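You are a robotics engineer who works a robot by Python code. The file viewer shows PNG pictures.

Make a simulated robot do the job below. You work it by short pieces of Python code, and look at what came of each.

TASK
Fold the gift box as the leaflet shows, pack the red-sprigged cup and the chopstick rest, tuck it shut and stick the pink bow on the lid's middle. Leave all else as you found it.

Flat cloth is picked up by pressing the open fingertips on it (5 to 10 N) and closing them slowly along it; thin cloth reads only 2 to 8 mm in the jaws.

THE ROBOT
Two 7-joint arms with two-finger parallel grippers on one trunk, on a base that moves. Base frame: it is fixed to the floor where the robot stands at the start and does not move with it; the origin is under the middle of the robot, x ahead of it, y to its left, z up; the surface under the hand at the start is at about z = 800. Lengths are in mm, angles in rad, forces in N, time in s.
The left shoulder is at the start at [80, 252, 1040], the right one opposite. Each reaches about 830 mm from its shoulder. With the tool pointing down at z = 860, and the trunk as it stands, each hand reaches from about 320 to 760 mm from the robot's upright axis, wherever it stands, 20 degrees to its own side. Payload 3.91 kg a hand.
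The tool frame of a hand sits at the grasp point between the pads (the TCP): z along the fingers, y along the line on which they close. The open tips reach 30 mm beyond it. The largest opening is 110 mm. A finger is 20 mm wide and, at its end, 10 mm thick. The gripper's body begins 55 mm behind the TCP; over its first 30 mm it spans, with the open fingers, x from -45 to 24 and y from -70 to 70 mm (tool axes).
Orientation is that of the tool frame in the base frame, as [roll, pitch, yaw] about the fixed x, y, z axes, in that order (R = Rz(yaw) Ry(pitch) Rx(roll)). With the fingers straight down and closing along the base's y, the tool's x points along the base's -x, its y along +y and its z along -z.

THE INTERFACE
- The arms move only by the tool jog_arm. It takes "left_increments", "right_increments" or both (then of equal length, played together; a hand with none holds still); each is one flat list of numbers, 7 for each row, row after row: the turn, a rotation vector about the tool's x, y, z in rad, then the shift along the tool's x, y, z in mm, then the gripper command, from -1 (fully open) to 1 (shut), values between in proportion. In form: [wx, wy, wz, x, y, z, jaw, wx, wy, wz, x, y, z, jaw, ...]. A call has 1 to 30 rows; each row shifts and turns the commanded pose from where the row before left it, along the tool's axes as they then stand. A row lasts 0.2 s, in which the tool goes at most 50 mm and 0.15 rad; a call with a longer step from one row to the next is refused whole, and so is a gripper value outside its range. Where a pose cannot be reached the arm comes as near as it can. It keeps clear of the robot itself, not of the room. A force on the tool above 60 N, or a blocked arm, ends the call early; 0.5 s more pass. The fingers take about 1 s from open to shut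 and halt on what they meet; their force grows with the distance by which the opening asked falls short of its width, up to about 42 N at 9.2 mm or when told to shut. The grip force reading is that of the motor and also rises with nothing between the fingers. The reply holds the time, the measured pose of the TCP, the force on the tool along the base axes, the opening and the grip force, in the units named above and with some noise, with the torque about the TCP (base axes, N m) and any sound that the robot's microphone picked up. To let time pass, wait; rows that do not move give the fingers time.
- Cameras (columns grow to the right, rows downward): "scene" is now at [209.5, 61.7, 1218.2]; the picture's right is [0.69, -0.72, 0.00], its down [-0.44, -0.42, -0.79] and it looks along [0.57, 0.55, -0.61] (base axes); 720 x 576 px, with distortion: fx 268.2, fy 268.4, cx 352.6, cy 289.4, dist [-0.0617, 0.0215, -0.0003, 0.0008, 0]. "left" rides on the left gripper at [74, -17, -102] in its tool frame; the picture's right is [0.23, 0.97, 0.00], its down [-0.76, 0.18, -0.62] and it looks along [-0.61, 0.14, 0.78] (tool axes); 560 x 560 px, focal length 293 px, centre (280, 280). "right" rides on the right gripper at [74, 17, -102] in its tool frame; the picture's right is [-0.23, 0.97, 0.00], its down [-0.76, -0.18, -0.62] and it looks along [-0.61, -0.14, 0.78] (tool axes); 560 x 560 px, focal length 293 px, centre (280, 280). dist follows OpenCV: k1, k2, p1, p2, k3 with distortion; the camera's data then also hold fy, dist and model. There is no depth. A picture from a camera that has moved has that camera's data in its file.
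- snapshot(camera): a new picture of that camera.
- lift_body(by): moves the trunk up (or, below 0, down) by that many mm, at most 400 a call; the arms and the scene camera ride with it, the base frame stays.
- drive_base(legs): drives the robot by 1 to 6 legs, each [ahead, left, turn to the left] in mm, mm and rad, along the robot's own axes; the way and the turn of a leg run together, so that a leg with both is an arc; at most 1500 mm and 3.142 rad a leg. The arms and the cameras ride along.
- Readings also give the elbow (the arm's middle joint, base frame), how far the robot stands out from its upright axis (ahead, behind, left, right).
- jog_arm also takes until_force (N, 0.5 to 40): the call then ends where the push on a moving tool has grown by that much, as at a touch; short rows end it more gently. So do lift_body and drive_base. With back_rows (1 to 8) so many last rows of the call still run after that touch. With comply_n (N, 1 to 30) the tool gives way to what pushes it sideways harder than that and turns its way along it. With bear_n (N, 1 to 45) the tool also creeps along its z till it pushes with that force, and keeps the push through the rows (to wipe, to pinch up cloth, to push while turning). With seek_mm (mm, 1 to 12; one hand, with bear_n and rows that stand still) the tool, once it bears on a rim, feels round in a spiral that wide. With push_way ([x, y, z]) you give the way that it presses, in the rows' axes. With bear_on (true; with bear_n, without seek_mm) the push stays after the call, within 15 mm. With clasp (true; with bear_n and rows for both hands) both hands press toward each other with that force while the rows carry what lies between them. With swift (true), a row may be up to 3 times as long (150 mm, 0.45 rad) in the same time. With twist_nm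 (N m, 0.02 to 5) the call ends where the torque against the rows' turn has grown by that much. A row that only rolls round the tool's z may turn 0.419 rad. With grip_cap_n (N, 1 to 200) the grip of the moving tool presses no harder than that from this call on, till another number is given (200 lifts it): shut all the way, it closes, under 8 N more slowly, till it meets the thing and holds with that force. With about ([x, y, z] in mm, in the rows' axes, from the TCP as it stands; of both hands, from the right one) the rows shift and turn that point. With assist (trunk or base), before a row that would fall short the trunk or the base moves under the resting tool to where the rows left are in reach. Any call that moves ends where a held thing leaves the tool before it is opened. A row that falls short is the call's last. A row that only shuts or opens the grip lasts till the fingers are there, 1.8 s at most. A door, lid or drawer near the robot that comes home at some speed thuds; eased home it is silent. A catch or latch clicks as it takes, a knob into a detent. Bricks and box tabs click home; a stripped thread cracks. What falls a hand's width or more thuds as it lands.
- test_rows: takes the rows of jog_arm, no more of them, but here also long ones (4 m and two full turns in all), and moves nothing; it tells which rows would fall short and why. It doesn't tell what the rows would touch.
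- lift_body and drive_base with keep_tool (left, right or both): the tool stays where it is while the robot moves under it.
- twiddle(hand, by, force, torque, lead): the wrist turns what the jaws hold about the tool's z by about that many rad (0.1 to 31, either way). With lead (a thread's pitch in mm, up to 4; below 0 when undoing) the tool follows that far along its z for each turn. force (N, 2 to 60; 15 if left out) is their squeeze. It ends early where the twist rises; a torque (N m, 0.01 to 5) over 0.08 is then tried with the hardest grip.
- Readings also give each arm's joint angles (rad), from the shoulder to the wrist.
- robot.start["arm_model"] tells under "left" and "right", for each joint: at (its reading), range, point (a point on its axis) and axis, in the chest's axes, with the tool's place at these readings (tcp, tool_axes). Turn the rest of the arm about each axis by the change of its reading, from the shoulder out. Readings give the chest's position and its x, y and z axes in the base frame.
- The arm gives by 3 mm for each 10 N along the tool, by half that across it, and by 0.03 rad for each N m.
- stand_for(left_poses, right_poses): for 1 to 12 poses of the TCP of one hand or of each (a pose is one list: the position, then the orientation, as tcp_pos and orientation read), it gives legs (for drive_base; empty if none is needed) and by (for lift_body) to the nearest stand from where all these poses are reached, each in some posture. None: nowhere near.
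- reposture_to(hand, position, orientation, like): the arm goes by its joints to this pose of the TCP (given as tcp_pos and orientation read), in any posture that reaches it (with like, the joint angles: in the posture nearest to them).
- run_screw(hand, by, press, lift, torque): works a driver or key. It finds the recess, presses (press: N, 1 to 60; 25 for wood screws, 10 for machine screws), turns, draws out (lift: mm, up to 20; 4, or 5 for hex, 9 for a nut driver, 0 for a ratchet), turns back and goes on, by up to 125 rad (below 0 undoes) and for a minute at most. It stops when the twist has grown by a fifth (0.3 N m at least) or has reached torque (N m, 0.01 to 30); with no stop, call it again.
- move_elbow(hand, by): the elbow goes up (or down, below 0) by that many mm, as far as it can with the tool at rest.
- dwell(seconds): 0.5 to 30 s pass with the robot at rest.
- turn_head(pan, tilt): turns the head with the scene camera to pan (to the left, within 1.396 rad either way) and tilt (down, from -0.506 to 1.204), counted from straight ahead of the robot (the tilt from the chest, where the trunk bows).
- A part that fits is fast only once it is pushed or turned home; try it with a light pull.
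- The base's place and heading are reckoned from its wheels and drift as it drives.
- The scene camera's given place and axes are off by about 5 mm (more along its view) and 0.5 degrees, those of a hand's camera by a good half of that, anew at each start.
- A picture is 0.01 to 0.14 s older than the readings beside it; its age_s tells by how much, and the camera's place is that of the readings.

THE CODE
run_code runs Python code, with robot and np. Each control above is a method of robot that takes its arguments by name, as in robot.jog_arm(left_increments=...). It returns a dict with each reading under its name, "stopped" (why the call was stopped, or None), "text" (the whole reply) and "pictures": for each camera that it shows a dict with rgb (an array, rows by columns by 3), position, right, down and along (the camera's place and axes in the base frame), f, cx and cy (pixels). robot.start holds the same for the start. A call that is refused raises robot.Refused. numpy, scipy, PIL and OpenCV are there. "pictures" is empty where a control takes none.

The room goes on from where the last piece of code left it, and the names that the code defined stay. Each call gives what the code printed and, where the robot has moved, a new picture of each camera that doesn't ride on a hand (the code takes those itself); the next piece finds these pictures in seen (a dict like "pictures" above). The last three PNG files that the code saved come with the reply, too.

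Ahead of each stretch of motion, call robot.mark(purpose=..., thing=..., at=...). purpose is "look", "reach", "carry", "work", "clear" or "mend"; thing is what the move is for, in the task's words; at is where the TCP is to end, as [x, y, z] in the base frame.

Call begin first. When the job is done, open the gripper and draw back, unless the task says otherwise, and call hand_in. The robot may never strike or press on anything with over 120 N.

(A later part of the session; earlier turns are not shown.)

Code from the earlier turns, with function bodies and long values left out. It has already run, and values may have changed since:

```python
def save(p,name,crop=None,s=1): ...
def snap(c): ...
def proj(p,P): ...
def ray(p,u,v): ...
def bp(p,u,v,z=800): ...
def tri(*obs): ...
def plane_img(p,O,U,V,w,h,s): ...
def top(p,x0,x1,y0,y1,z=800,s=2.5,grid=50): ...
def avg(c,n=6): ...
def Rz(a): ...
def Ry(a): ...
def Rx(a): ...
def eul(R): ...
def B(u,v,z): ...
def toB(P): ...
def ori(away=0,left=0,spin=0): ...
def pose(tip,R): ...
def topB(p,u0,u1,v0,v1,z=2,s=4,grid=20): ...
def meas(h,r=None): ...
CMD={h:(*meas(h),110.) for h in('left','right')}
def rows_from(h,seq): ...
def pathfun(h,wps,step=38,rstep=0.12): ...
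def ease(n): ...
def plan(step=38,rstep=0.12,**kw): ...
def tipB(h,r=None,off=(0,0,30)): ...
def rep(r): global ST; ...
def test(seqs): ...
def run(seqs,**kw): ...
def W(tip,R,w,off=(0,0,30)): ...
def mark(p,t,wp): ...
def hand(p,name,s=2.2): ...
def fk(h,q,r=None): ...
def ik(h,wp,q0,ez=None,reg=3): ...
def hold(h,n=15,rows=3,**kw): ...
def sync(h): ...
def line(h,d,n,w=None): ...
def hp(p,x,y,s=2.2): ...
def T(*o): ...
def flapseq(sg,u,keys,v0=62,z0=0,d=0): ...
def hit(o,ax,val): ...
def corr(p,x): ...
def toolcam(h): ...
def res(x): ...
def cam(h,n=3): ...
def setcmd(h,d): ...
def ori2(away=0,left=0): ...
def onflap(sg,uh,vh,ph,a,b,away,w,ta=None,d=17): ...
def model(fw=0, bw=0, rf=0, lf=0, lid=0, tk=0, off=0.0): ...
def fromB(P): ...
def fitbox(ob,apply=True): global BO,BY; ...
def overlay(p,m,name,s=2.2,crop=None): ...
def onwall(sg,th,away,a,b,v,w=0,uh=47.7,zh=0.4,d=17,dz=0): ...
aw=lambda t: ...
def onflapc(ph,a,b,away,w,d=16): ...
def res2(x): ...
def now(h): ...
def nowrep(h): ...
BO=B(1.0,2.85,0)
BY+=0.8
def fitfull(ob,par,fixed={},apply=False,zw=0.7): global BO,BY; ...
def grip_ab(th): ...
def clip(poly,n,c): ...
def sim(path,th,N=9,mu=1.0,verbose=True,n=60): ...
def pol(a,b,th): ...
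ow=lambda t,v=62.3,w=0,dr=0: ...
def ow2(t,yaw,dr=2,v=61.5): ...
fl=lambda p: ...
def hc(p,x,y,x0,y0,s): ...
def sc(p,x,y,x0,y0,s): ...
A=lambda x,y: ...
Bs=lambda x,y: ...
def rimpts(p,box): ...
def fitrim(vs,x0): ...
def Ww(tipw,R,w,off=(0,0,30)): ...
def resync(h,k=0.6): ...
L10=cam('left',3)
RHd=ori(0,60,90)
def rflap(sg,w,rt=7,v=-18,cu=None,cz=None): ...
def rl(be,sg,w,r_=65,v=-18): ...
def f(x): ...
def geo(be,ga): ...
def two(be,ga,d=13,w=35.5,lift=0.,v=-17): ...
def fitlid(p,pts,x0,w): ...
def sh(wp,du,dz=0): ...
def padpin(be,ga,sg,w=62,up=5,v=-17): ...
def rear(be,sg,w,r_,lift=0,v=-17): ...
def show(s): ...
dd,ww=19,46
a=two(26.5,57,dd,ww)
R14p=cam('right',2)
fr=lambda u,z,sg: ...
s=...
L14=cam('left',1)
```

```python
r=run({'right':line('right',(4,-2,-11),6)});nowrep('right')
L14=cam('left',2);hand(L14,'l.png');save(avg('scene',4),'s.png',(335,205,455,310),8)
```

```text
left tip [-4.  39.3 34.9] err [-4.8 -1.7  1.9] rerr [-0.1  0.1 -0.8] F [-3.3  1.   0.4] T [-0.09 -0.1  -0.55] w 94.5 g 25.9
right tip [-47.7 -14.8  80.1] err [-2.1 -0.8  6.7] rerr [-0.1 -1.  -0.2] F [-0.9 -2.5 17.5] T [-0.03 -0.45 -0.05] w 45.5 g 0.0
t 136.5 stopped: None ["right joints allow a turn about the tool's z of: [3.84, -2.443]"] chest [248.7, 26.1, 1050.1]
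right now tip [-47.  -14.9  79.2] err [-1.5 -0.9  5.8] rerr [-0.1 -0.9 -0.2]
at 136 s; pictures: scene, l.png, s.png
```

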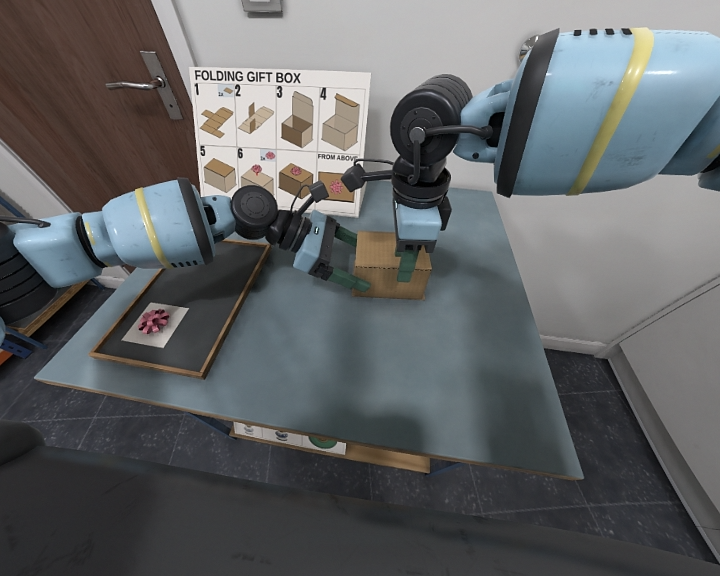

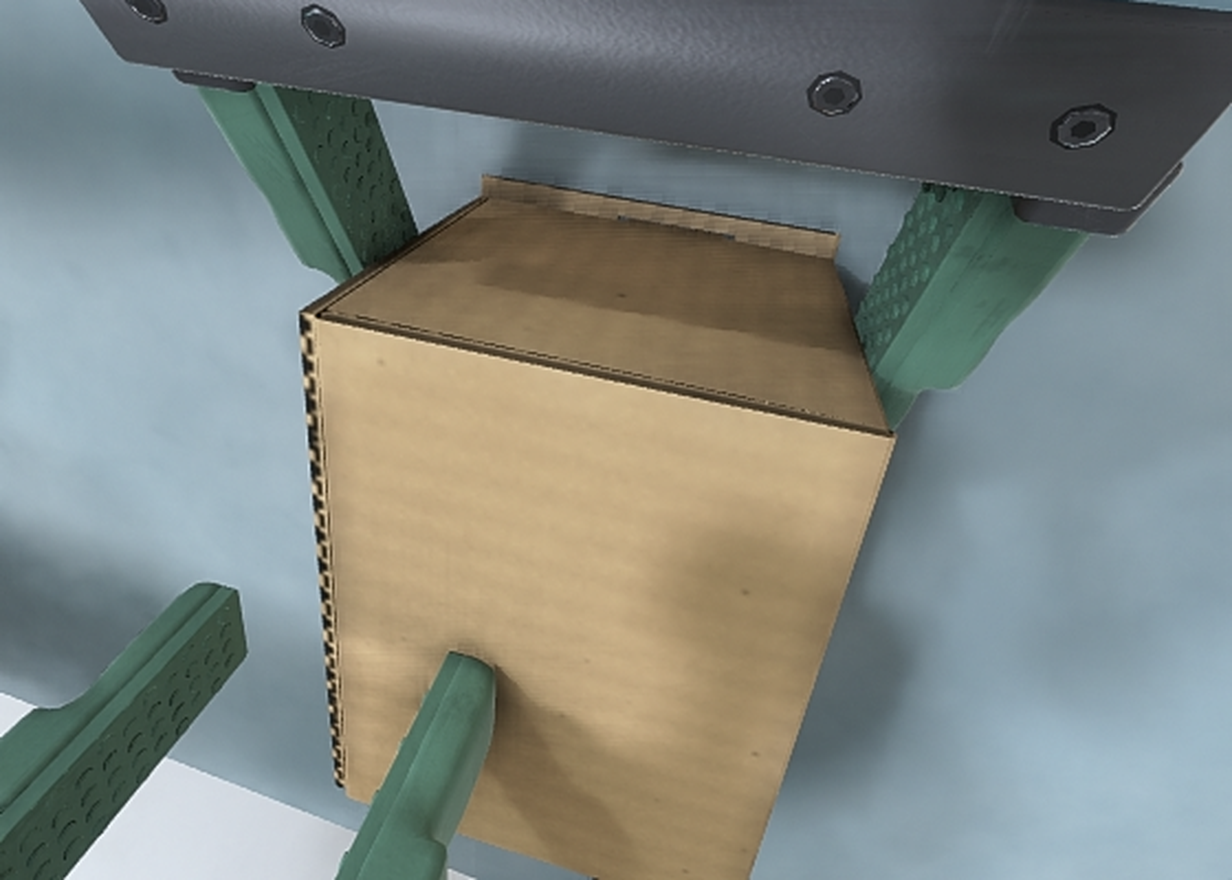

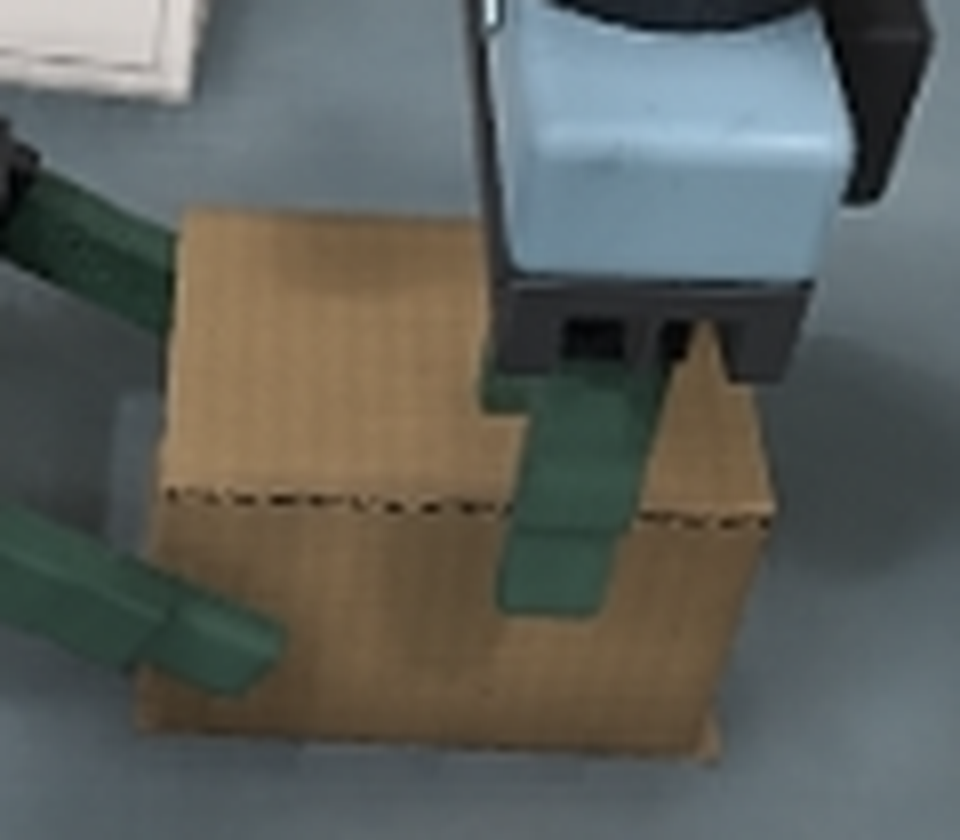

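```python
P,R,_=CMD['left']
mark("clear","gift box",W((-1,90,62),RHd,110))
r=run({'left':[(P+Rz(BY)@[-2,0,0],R,110.),(P+Rz(BY)@[-2,0,0],R,110.),W((-1.5,52,39),RHd,110),W((-1.5,72,51),RHd,110),W((-2,92,63),RHd,110)]})
RB=ori(0,0,60)
bh=Ww((533,460,872),RB,72)
sq=plan(left=[W((-35,190,100),ori(0,42,82),100),Ww((560,420,895),ori(0,6,63),75),bh],right=[W((-46,-18,105),ori(0,0,-90),46),W((-90,-215,170),ori(-5,0,-60),100)],step=36,rstep=0.13)
test(sq)
mark("reach","pink bow",Ww((533,462,811),RB,72))
r=run(sq);nowrep('left')
L15=cam('left',3);hand(L15,'l.png');S4=cam('scene',6);save(S4,'s.png',(335,205,455,310),8)
```

```text
left tip [-3.  88.5 65.5] err [-1.1 -3.5  2.5] rerr [-0.1 -0.   0.3] F [-0.1 -0.6  0.7] T [-0.    0.02  0.03] w 109.7 g 0.0
right tip [-47.6 -14.9  80. ] err [-2.  -0.8  6.6] rerr [-0.1 -1.  -0.2] F [-0.7 -1.2 16.9] T [-0.06 -0.44 -0.03] w 45.4 g 0.1
t 138.6 stopped: None ["left joints allow a turn about the tool's z of: [5.236, -1.222]"] chest [248.8, 26.1, 1050.1]
every row is in reach
left tip [-130.3  400.8   69.9] err [ 0.6 -2.5 -2.1] rerr [-0.3  0.2 -0.1] F [-0.4  0.  -0.3] T [-0.    0.03  0.01] w 71.3 g 0.1
right tip [ -91.2 -214.1  167.3] err [-1.1  0.9 -2.7] rerr [-0.1  0.2 -0.2] F [-0.2 -0.5  0. ] T [-0.    0.02 -0.02] w 101.0 g 0.1
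t 142.3 stopped: None ["left joints allow a turn about the tool's z of: [4.887, -1.047]", "right joints allow a turn about the tool's z of: [4.189, -1.745]"] chest [248.2, 25.9, 1051.0]
left now tip [-129.5  401.4   70.5] err [ 1.4 -2.  -1.5] rerr [-0.2  0.2 -0.2]
at 142 s; pictures: scene, l.png, s.png
```

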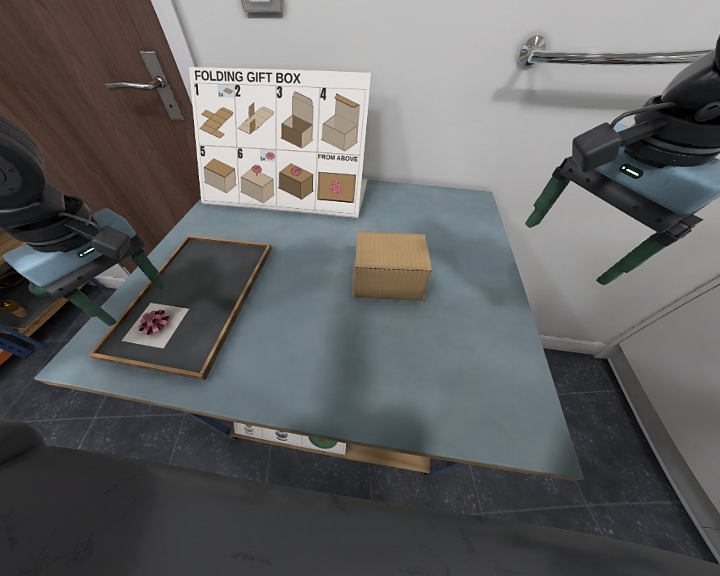

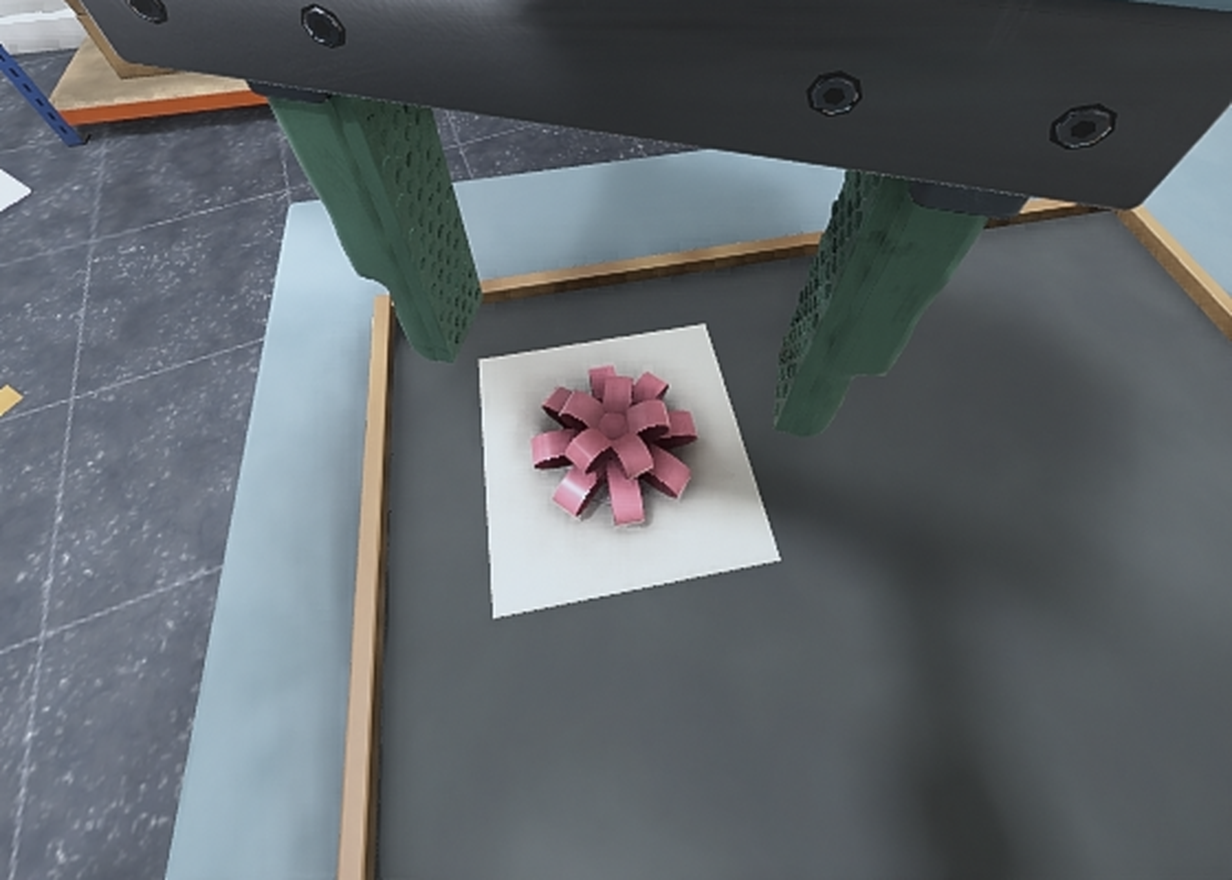

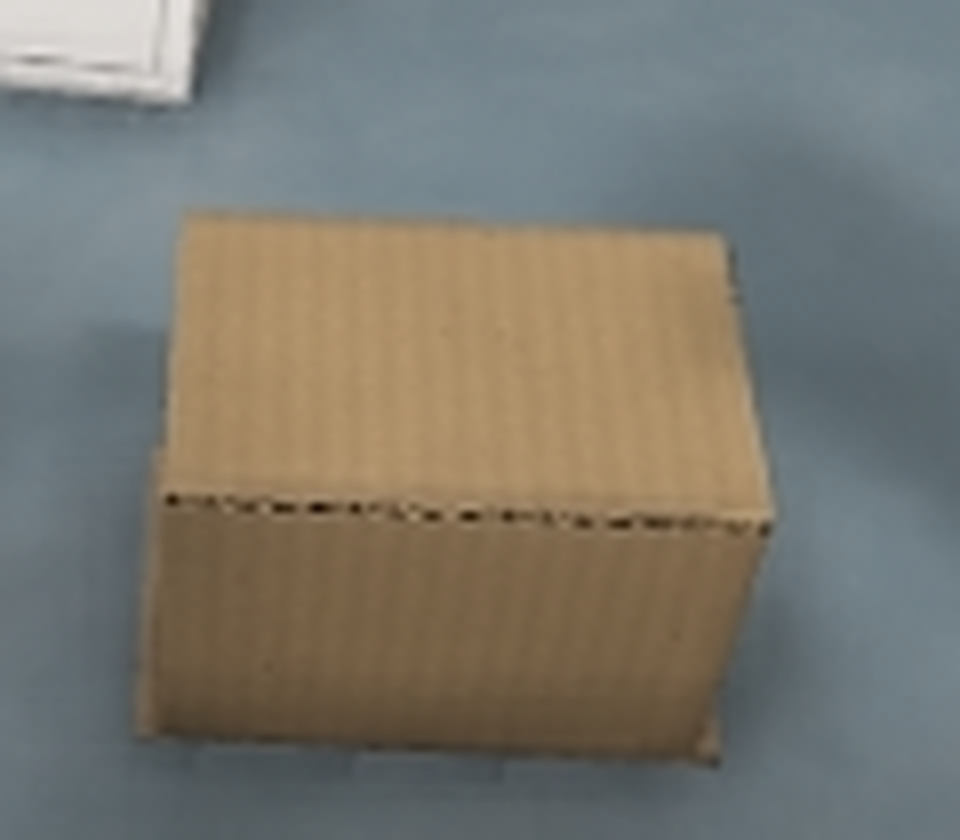

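```python
print('paper',tri(hp(L10,461,570),hp(L15,705,324)),tri(hp(L10,742,750),hp(L15,781,560)))
BT,e=tri(hp(L10,481,853),hp(L15,613,425));print('top',BT,e)
tp=np.array([bp(*hp(L15,*q),816) for q in((533,452),(548,402),(601,367),(657,378),(696,428),(686,485),(629,523),(566,507))]);c=tp.mean(0);print(c,np.linalg.norm(tp-c,axis=1),np.degrees(np.arctan2(*(tp-c)[:,[1,0]].T))%45)
P,R=now('left');print('closing axis',np.degrees(np.arctan2(R[1,1],R[0,1]))%45)
save(top(L15,480,590,410,520,z=816,s=8,grid=10),'t.png')
```

```text
paper (array([568.226, 509.863, 803.916]), [array([-0.9,  0.4]), array([0.6, 0.3])]) (array([579.502, 428.698, 804.399]), [array([-0.6,  0.3]), array([0.5, 0.2])])
top [533.038 464.162 821.854] [array([-1.1,  0.6]), array([0.6, 0.4])]
[533.758 461.804 816.   ] [24.598 24.327 25.256 24.887 25.154 24.811 24.675 24.174] [ 6.328 11.61   7.512  9.136  5.876  8.779  6.963  7.998]
closing axis 29.567788578822416
at 142 s; pictures: t.png
```

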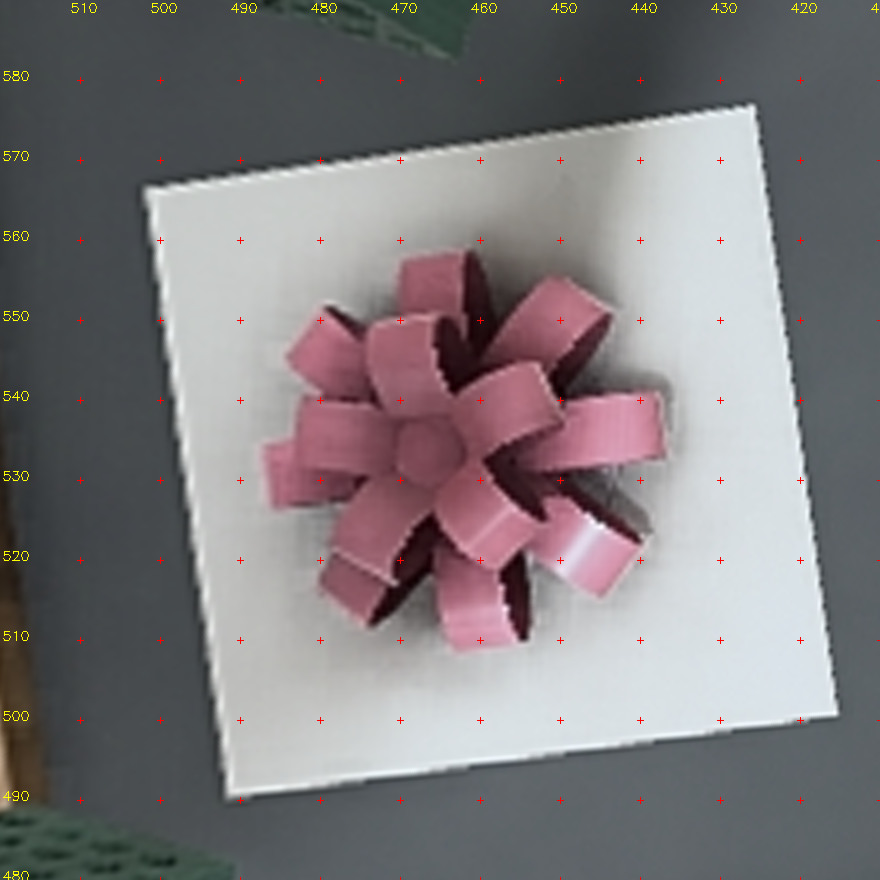

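```python
resync('left',0.7)
bg=Ww((533.5,463,809.8),RB,62)
r=run(plan(left=[Ww((533.5,463,835),RB,64),bg],step=20));nowrep('left');P,R=now('left');print(P+30*R[:,2])
L16=cam('left',2);hand(L16,'a.png')
```

```text
left tip [-133.1  406.5   11.4] err [-3.4  0.4  1.6] rerr [-0.2  0.1  0.2] F [-0.7  1.   0.3] T [ 0.03 -0.03 -0.05] w 61.0 g 0.1
right tip [ -91.2 -214.   167.3] err [-1.1  1.  -2.7] rerr [-0.1  0.2 -0.2] F [-0.2  0.1  0.5] T [ 0.01 -0.02 -0.01] w 101.0 g 0.1
t 143.9 stopped: None ["left joints allow a turn about the tool's z of: [4.887, -1.047]"] chest [248.2, 25.9, 1051.0]
left now tip [-131.7  407.6   11.7] err [-2.   1.5  1.9] rerr [-0.1  0.1  0.3]
[531.13  463.823 811.692]
at 144 s; pictures: scene, a.png
```

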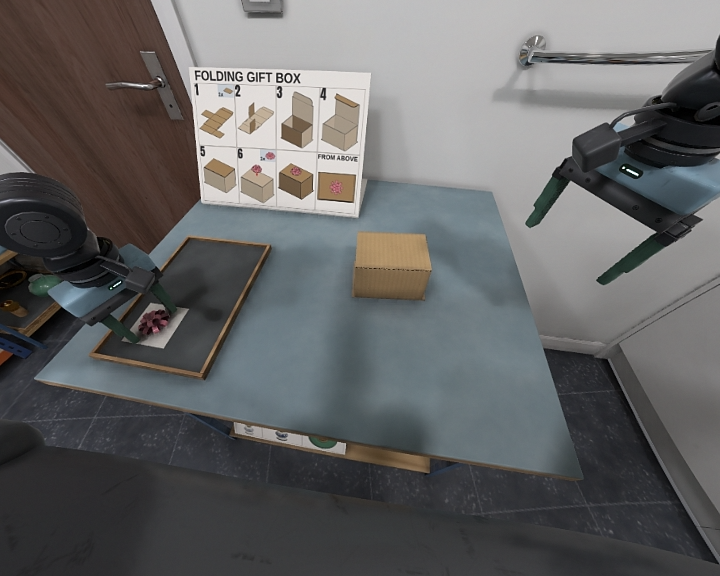

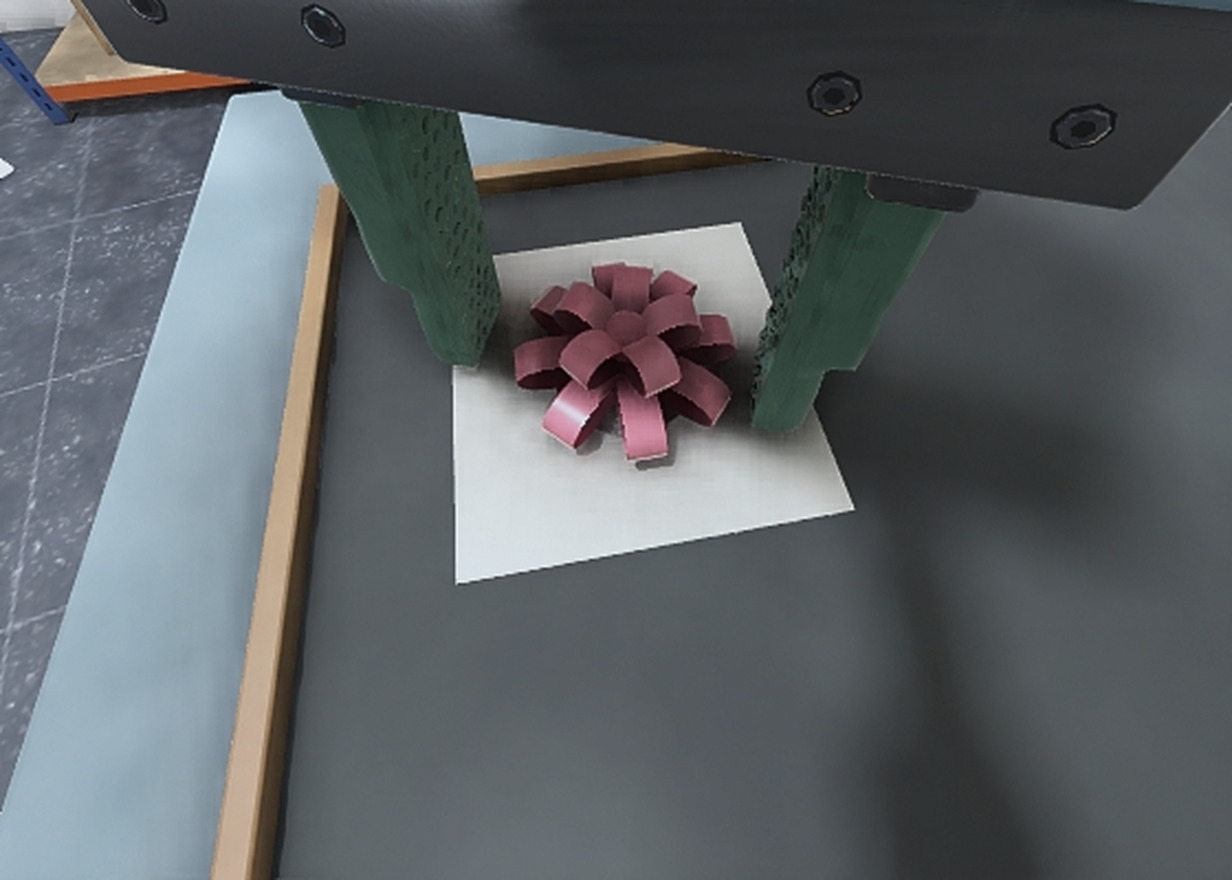

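```python
print('paper',tri(hp(L16,854,509),hp(L10,742,750)),'top',tri(hp(L16,627,326),hp(L10,481,853)))
g=(bg[0]+[2,-0.5,-2.2],RB,0.)
r=run({'left':[(g[0],RB,55.),g,g,g]},grip_cap_n=8)
if r['left_grip_force']<4: r=run({'left':[g]})
P,R=now('left');print(P+30*R[:,2])
L17=cam('left',2);hand(L17,'a.png')
```

```text
paper (array([578.902, 429.192, 806.16 ]), [array([-0.5, -0.3]), array([ 0.4, -0.2])]) top (array([533.152, 464.184, 824.599]), [array([0.1, 0. ]), array([-0.1, -0. ])])
left tip [-131.   405.3   11.5] err [-3.2  0.1  3.9] rerr [-0.2  0.2  0.2] F [-0.   0.2  0.5] T [ 0.02  0.03 -0.01] w 45.0 g 10.4
right tip [ -91.2 -214.1  167.3] err [-1.1  0.9 -2.7] rerr [-0.1  0.2 -0.2] F [-0.1 -0.2  0.2] T [-0.02 -0.01  0.  ] w 101.0 g 0.1
t 145.8 stopped: None ['left_mean force: [-0.33, -0.08, 0.06]', 'right_mean force: [-0.3, 0.0, -0.11]', "left joints allow a turn about the tool's z of: [4.887, -1.047]"] chest [248.2, 25.9, 1051.0]
[533.304 464.086 809.626]
at 146 s; pictures: scene, a.png
```

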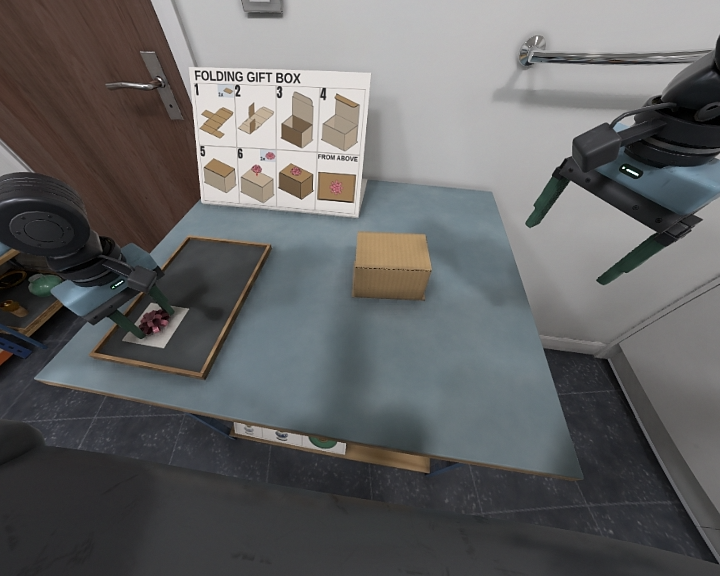

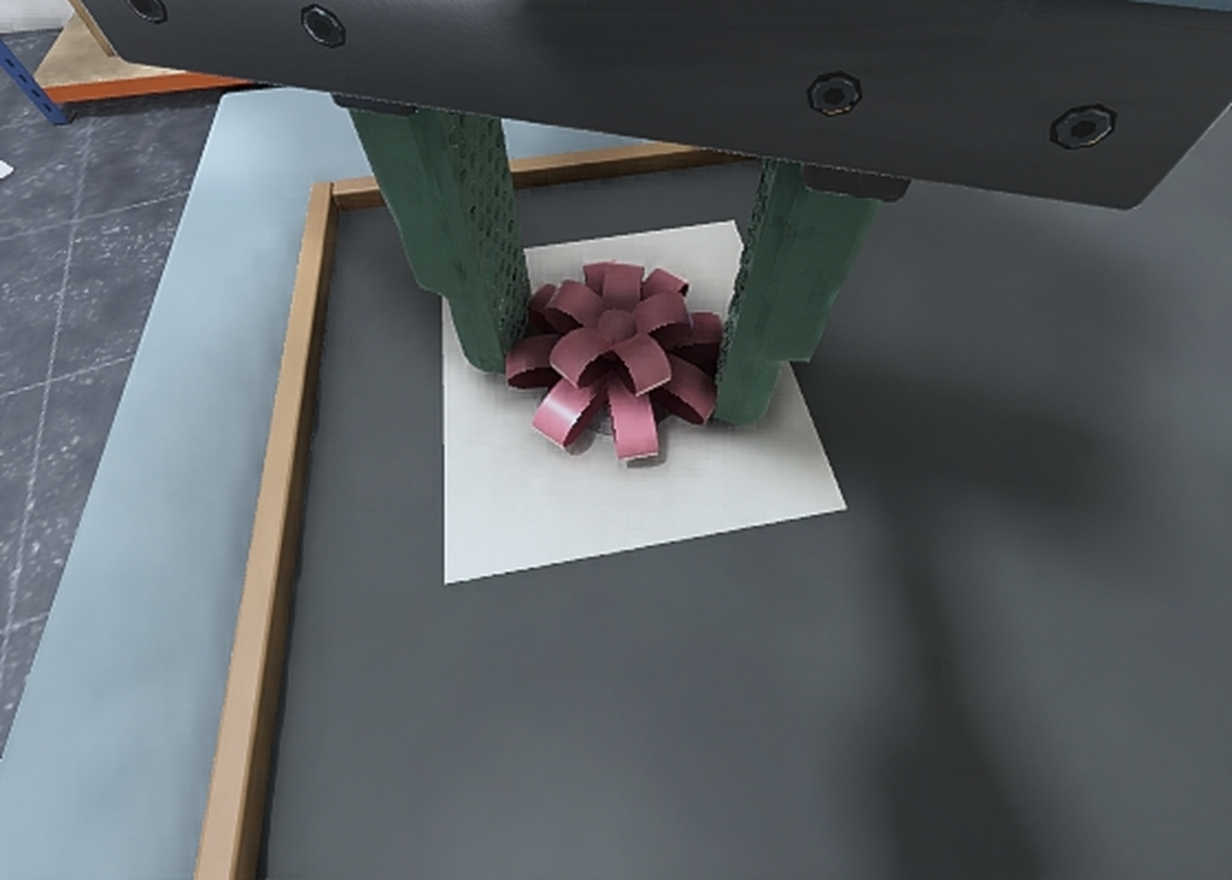

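```python
mark("carry","pink bow",W((0,0,83),RB,0))
P,R,_=CMD['left']
r=run({'left':[(P+[0,0,z],R,0.) for z in(2,5,10,18,30,40)]})
L18=cam('left',1);hand(L18,'a.png',1.6)
```

```text
left tip [-128.9  405.3   49.7] err [-1.1  0.2  2.1] rerr [-0.2  0.1  0.2] F [-0.1 -0.2  0.2] T [ 0.01 -0.    0.03] w 45.0 g 10.3
right tip [ -91.3 -214.   167.3] err [-1.2  1.1 -2.7] rerr [-0.1  0.2 -0.2] F [ 0.3 -0.9 -0.1] T [-0.01 -0.04  0.  ] w 101.0 g 0.1
t 147.4 stopped: None ["left joints allow a turn about the tool's z of: [4.887, -1.047]"] chest [248.2, 25.9, 1051.0]
at 147 s; pictures: scene, a.png
```

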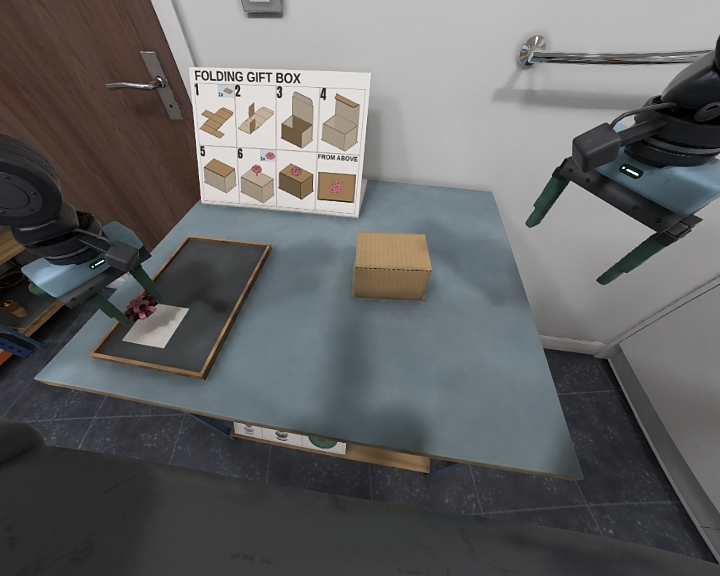

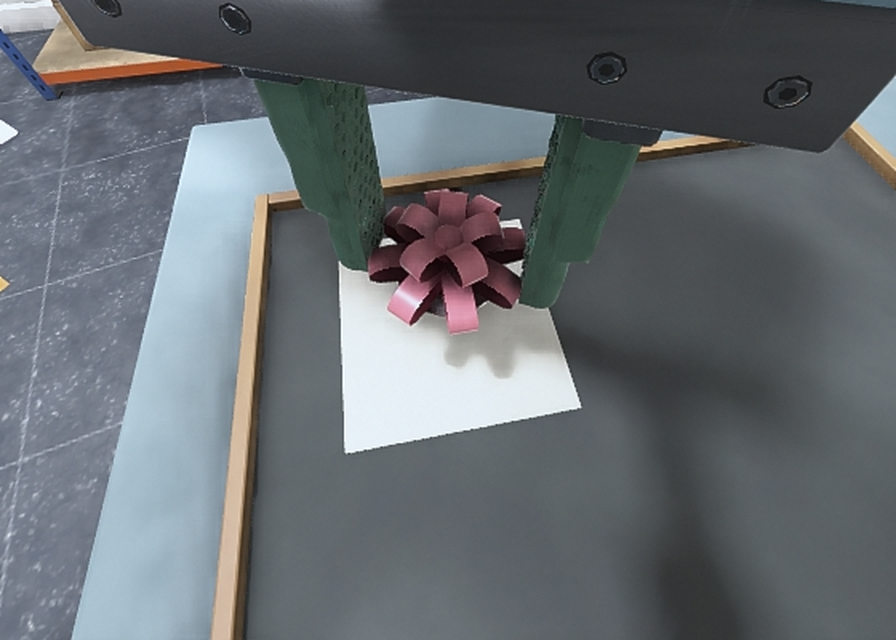

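```python
import inspect
print(BO,BY)
ps=cam('scene',4)
save(ps,'s.png',(335,205,455,310),8)
save(ps,'s_all.png',(0,0,720,576),1.5)
pl=cam('left',3)
hand(pl,'l.png')
nowrep('left')
```

```text
[762.114 103.063 800.   ] 14.731937754586903
left now tip [-129.3  405.2   49.1] err [-1.4  0.1  1.5] rerr [-0.1  0.2  0.2]
at 147 s; pictures: s.png, s_all.png, l.png
```

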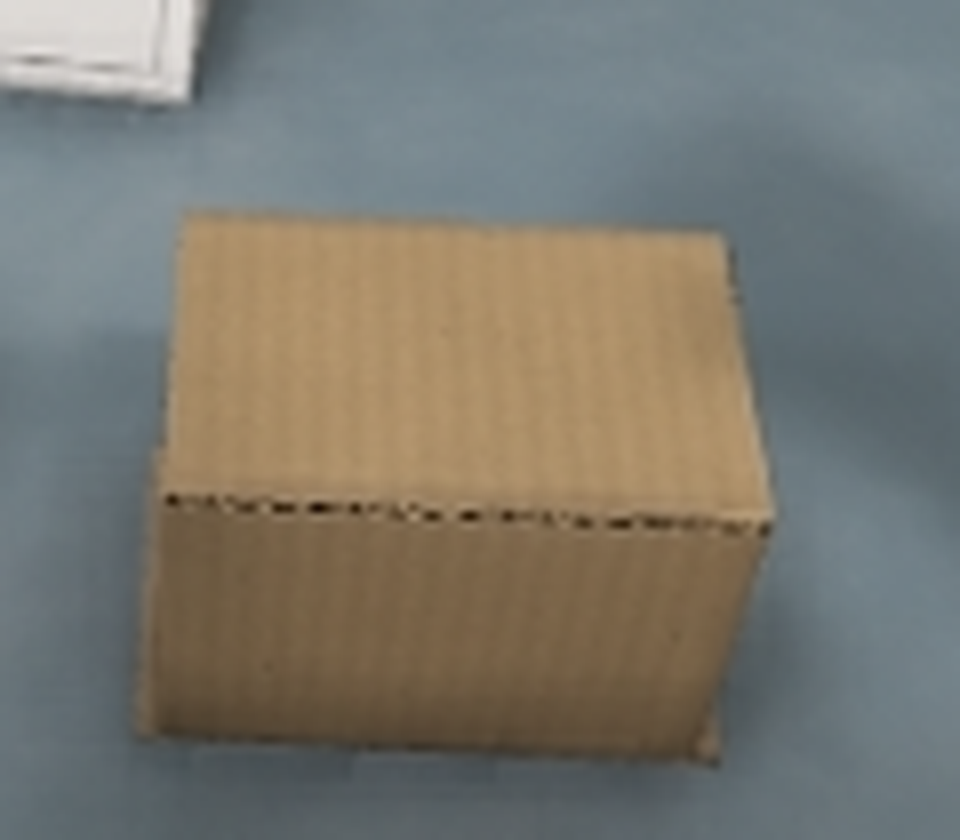

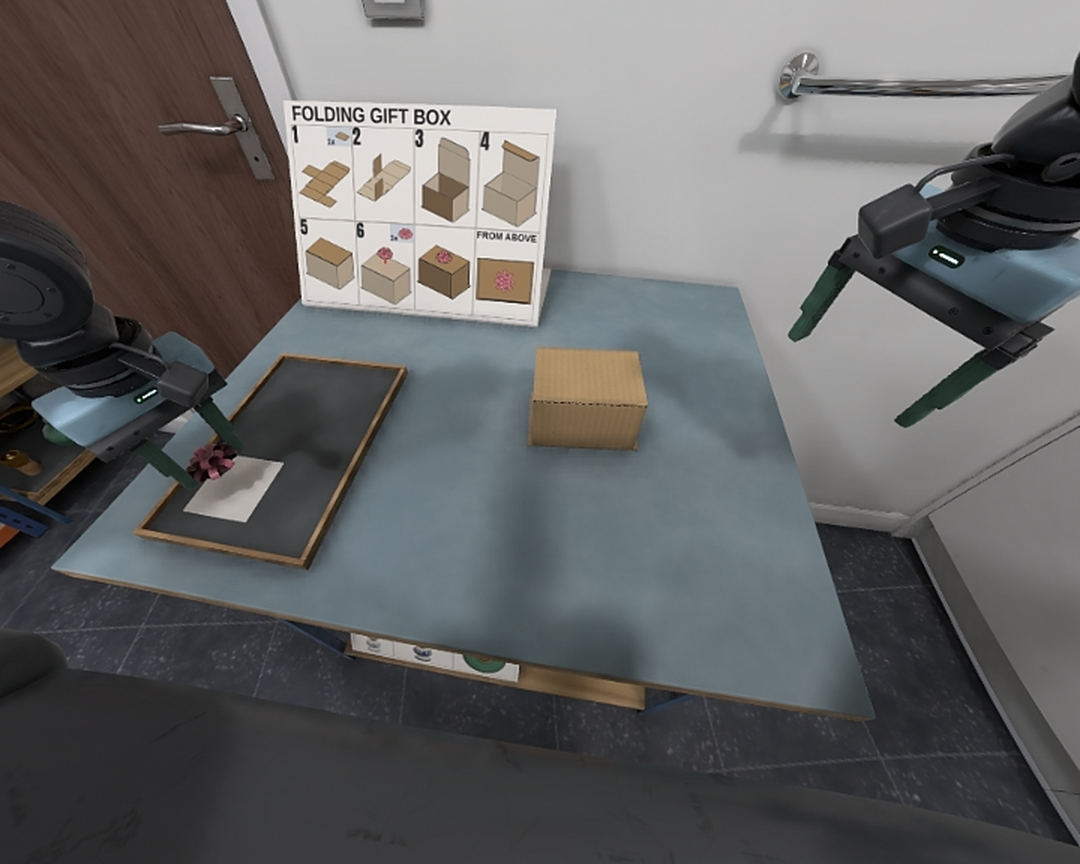

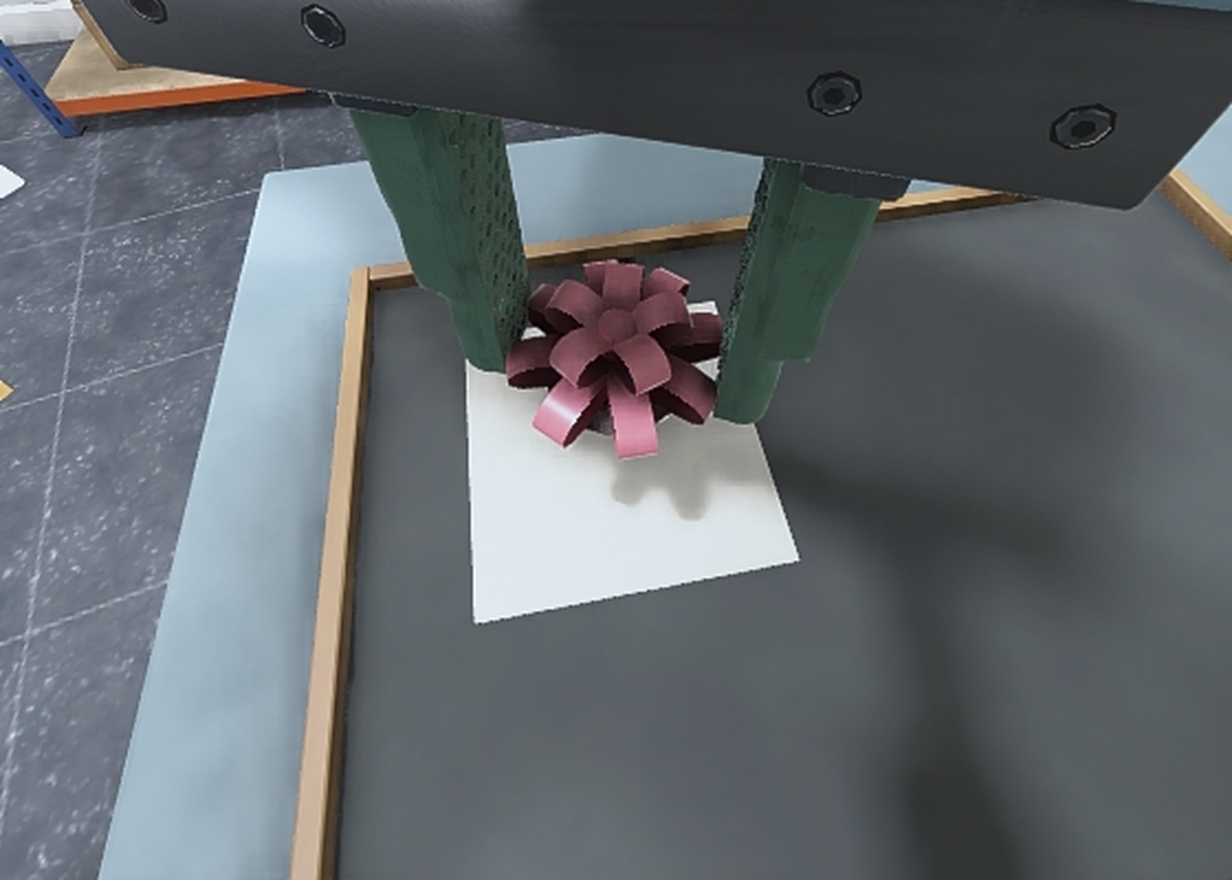

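```python
cs=[(186,213),(724,236),(773,521),(160,492)]
pts=np.array([hit((ps,335+x/8-.5,205+y/8-.5),2,80) for x,y in cs]);print(pts.round(1),pts.mean(0).round(1))
print(CMD['left'][2], toB(CMD['left'][0]))
w=CMD['left'][2]
RB2=ori(0,0,15)
wps=[W((-105,330,100),ori(0,0,52),w),W((-40,120,125),ori(0,0,27),w),W((-1,-1,108),RB2,w)]
sq=plan(left=wps,step=36,rstep=.1);print(len(sq['left']))
test(sq)
```

```text
[[ 43.3  61.2  80. ]
 [ 40.1 -64.3  80. ]
 [-52.1 -61.7  80. ]
 [-48.7  64.3  80. ]] [-4.3 -0.1 80. ]
0.0 [-127.76   405.249   77.6  ]
14
every row is in reach
at 147 s; pictures: scene
```

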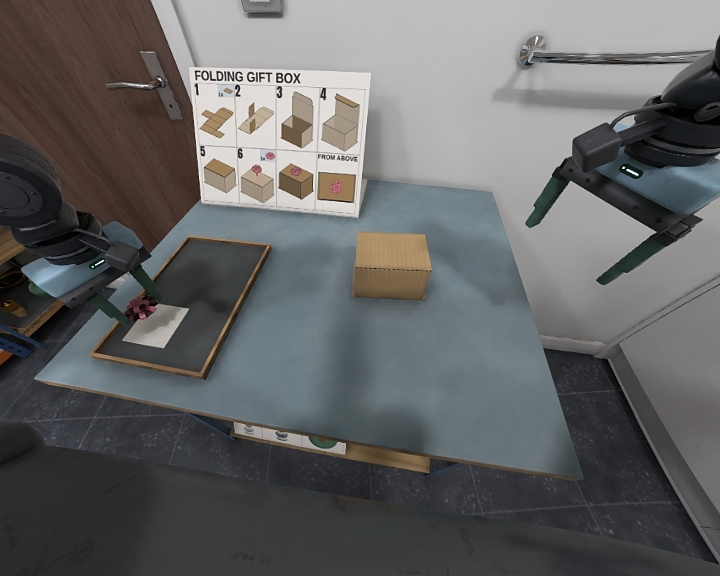

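```python
resync('left',0.6)
wps=[W((-105,330,100),ori(0,0,52),w),W((-42,120,125),ori(0,0,27),w),W((-4,0,106),RB2,w)]
mark('carry','pink bow',W((-4,0,83),RB2,w))
r=run(plan(left=wps,step=36,rstep=.1))
nowrep('left')
pl=cam('left',3);hand(pl,'l.png')
ps=cam('scene',4);save(ps,'s.png',(335,185,455,310),7)
save(topB(pl,-70,70,-90,90,80,6,10),'t.png')
```

```text
left tip [ -6.4  -0.5 105.1] err [-2.6 -0.6 -0.9] rerr [ 0.3 -0.3  0.2] F [-0.1  0.1  0. ] T [-0.02  0.03  0.02] w 45.0 g 10.4
right tip [ -91.5 -214.   167.3] err [-1.3  1.  -2.7] rerr [ 0.1  0.3 -0.1] F [-0.9 -0.4 -0.3] T [-0.01 -0.02 -0.01] w 101.0 g 0.0
t 150.7 stopped: None ["left joints allow a turn about the tool's z of: [4.363, -1.571]"] chest [248.0, 25.8, 1051.4]
left now tip [ -3.9   1.5 105.3] err [ 0.   1.4 -0.7] rerr [ 0.3 -0.3  0.2]
at 151 s; pictures: scene, l.png, s.png, t.png
```

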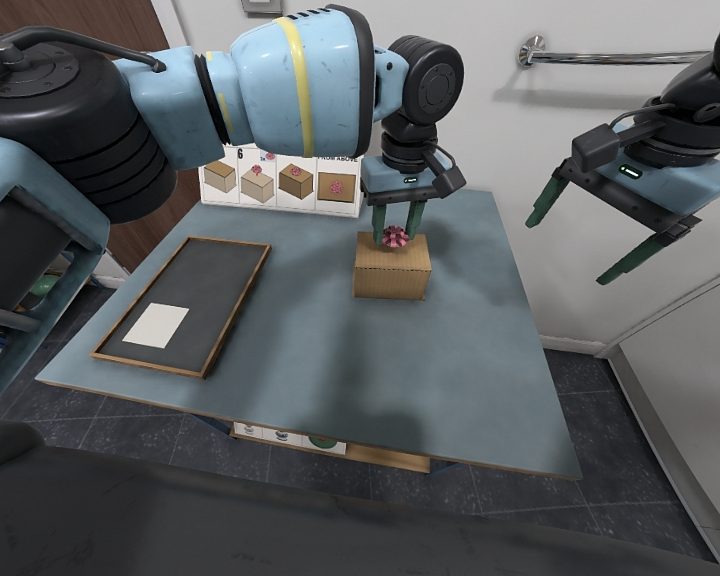

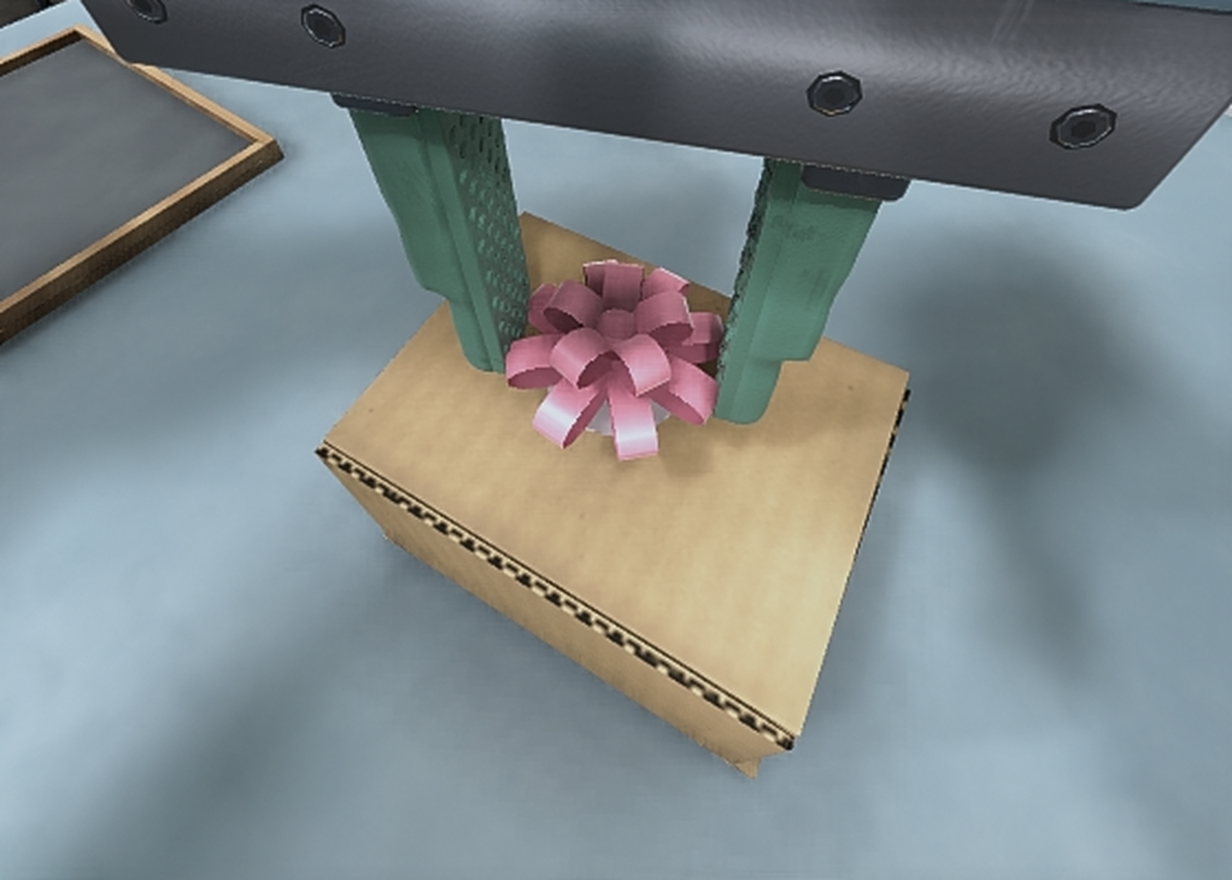

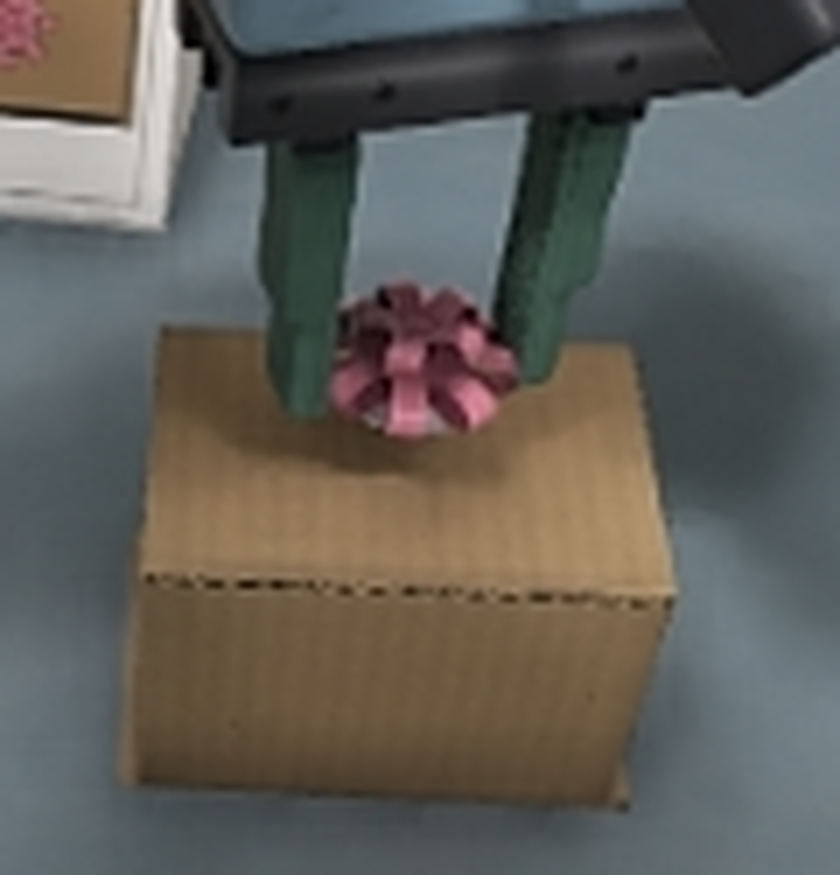

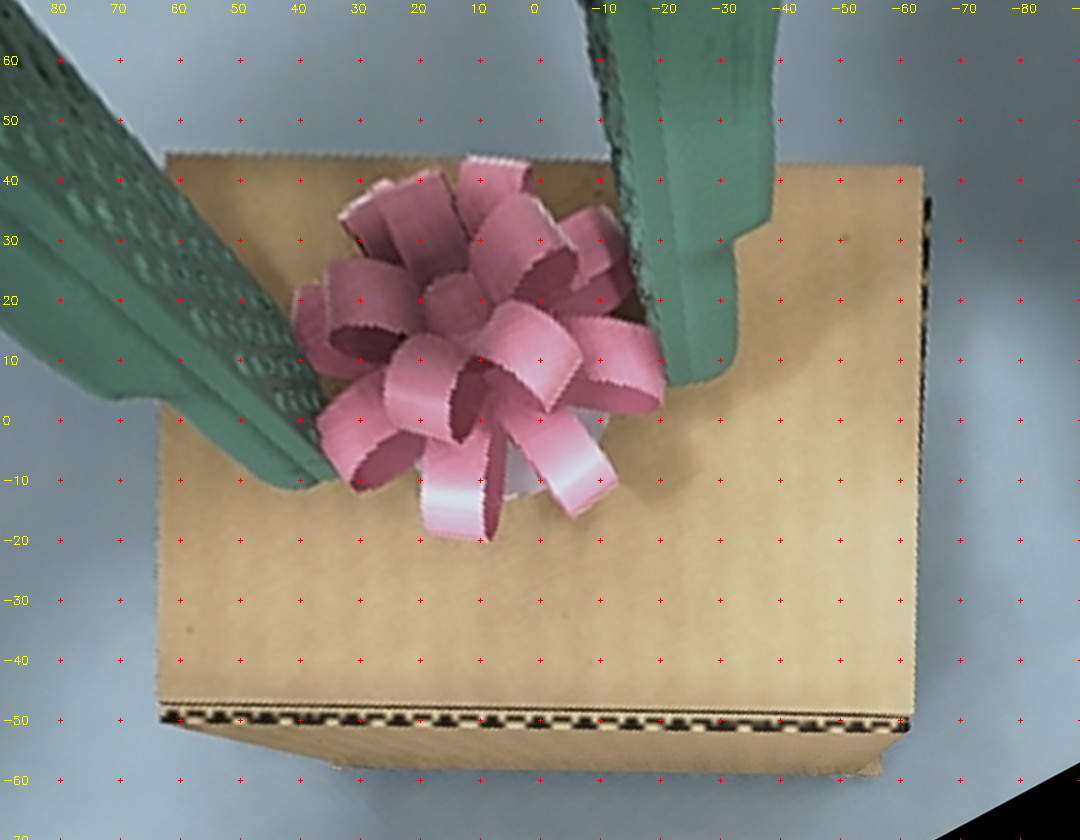

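```python
seq=line('left',(1.5,-1.2,-15),3)
P=seq[-1][0]
seq+= [(P+np.array([0,0,-2.0*(i+1)]),seq[-1][1],w) for i in range(7)]
r=run({'left':seq},until_force=3)
nowrep('left')
pl=cam('left',3);hand(pl,'l.png')
save(topB(pl,-70,70,-90,90,80,6,10),'t.png')
```

```text
left tip [-4.4 -2.2 83.4] err [-2.  -1.1  6.4] rerr [ 0.2 -0.3  0.2] F [0.5 0.3 0.5] T [-0.03 -0.    0.  ] w 45.0 g 9.9
right tip [ -91.4 -214.   167.3] err [-1.2  1.  -2.7] rerr [ 0.1  0.3 -0.1] F [0.8 0.2 0.5] T [ 0.01 -0.   -0.01] w 101.0 g 0.1
t 153.0 stopped: stopped in row 9 (left hand): the force on the tool changed by as much as was asked; the commanded pose now lies on the row's line, as far along as the tool got ["left joints allow a turn about the tool's z of: [4.363, -1.571]", "stopped in row 9 (left hand): the force on the tool changed by as much as was asked; the commanded pose now lies on the row's line, as far along as the tool got"] chest [248.1, 25.8, 1051.4]
left now tip [-2.2 -0.8 82.4] err [ 2.2  1.4 -1. ] rerr [-0.1  0.   0.1]
at 153 s; pictures: scene, l.png, t.png
```

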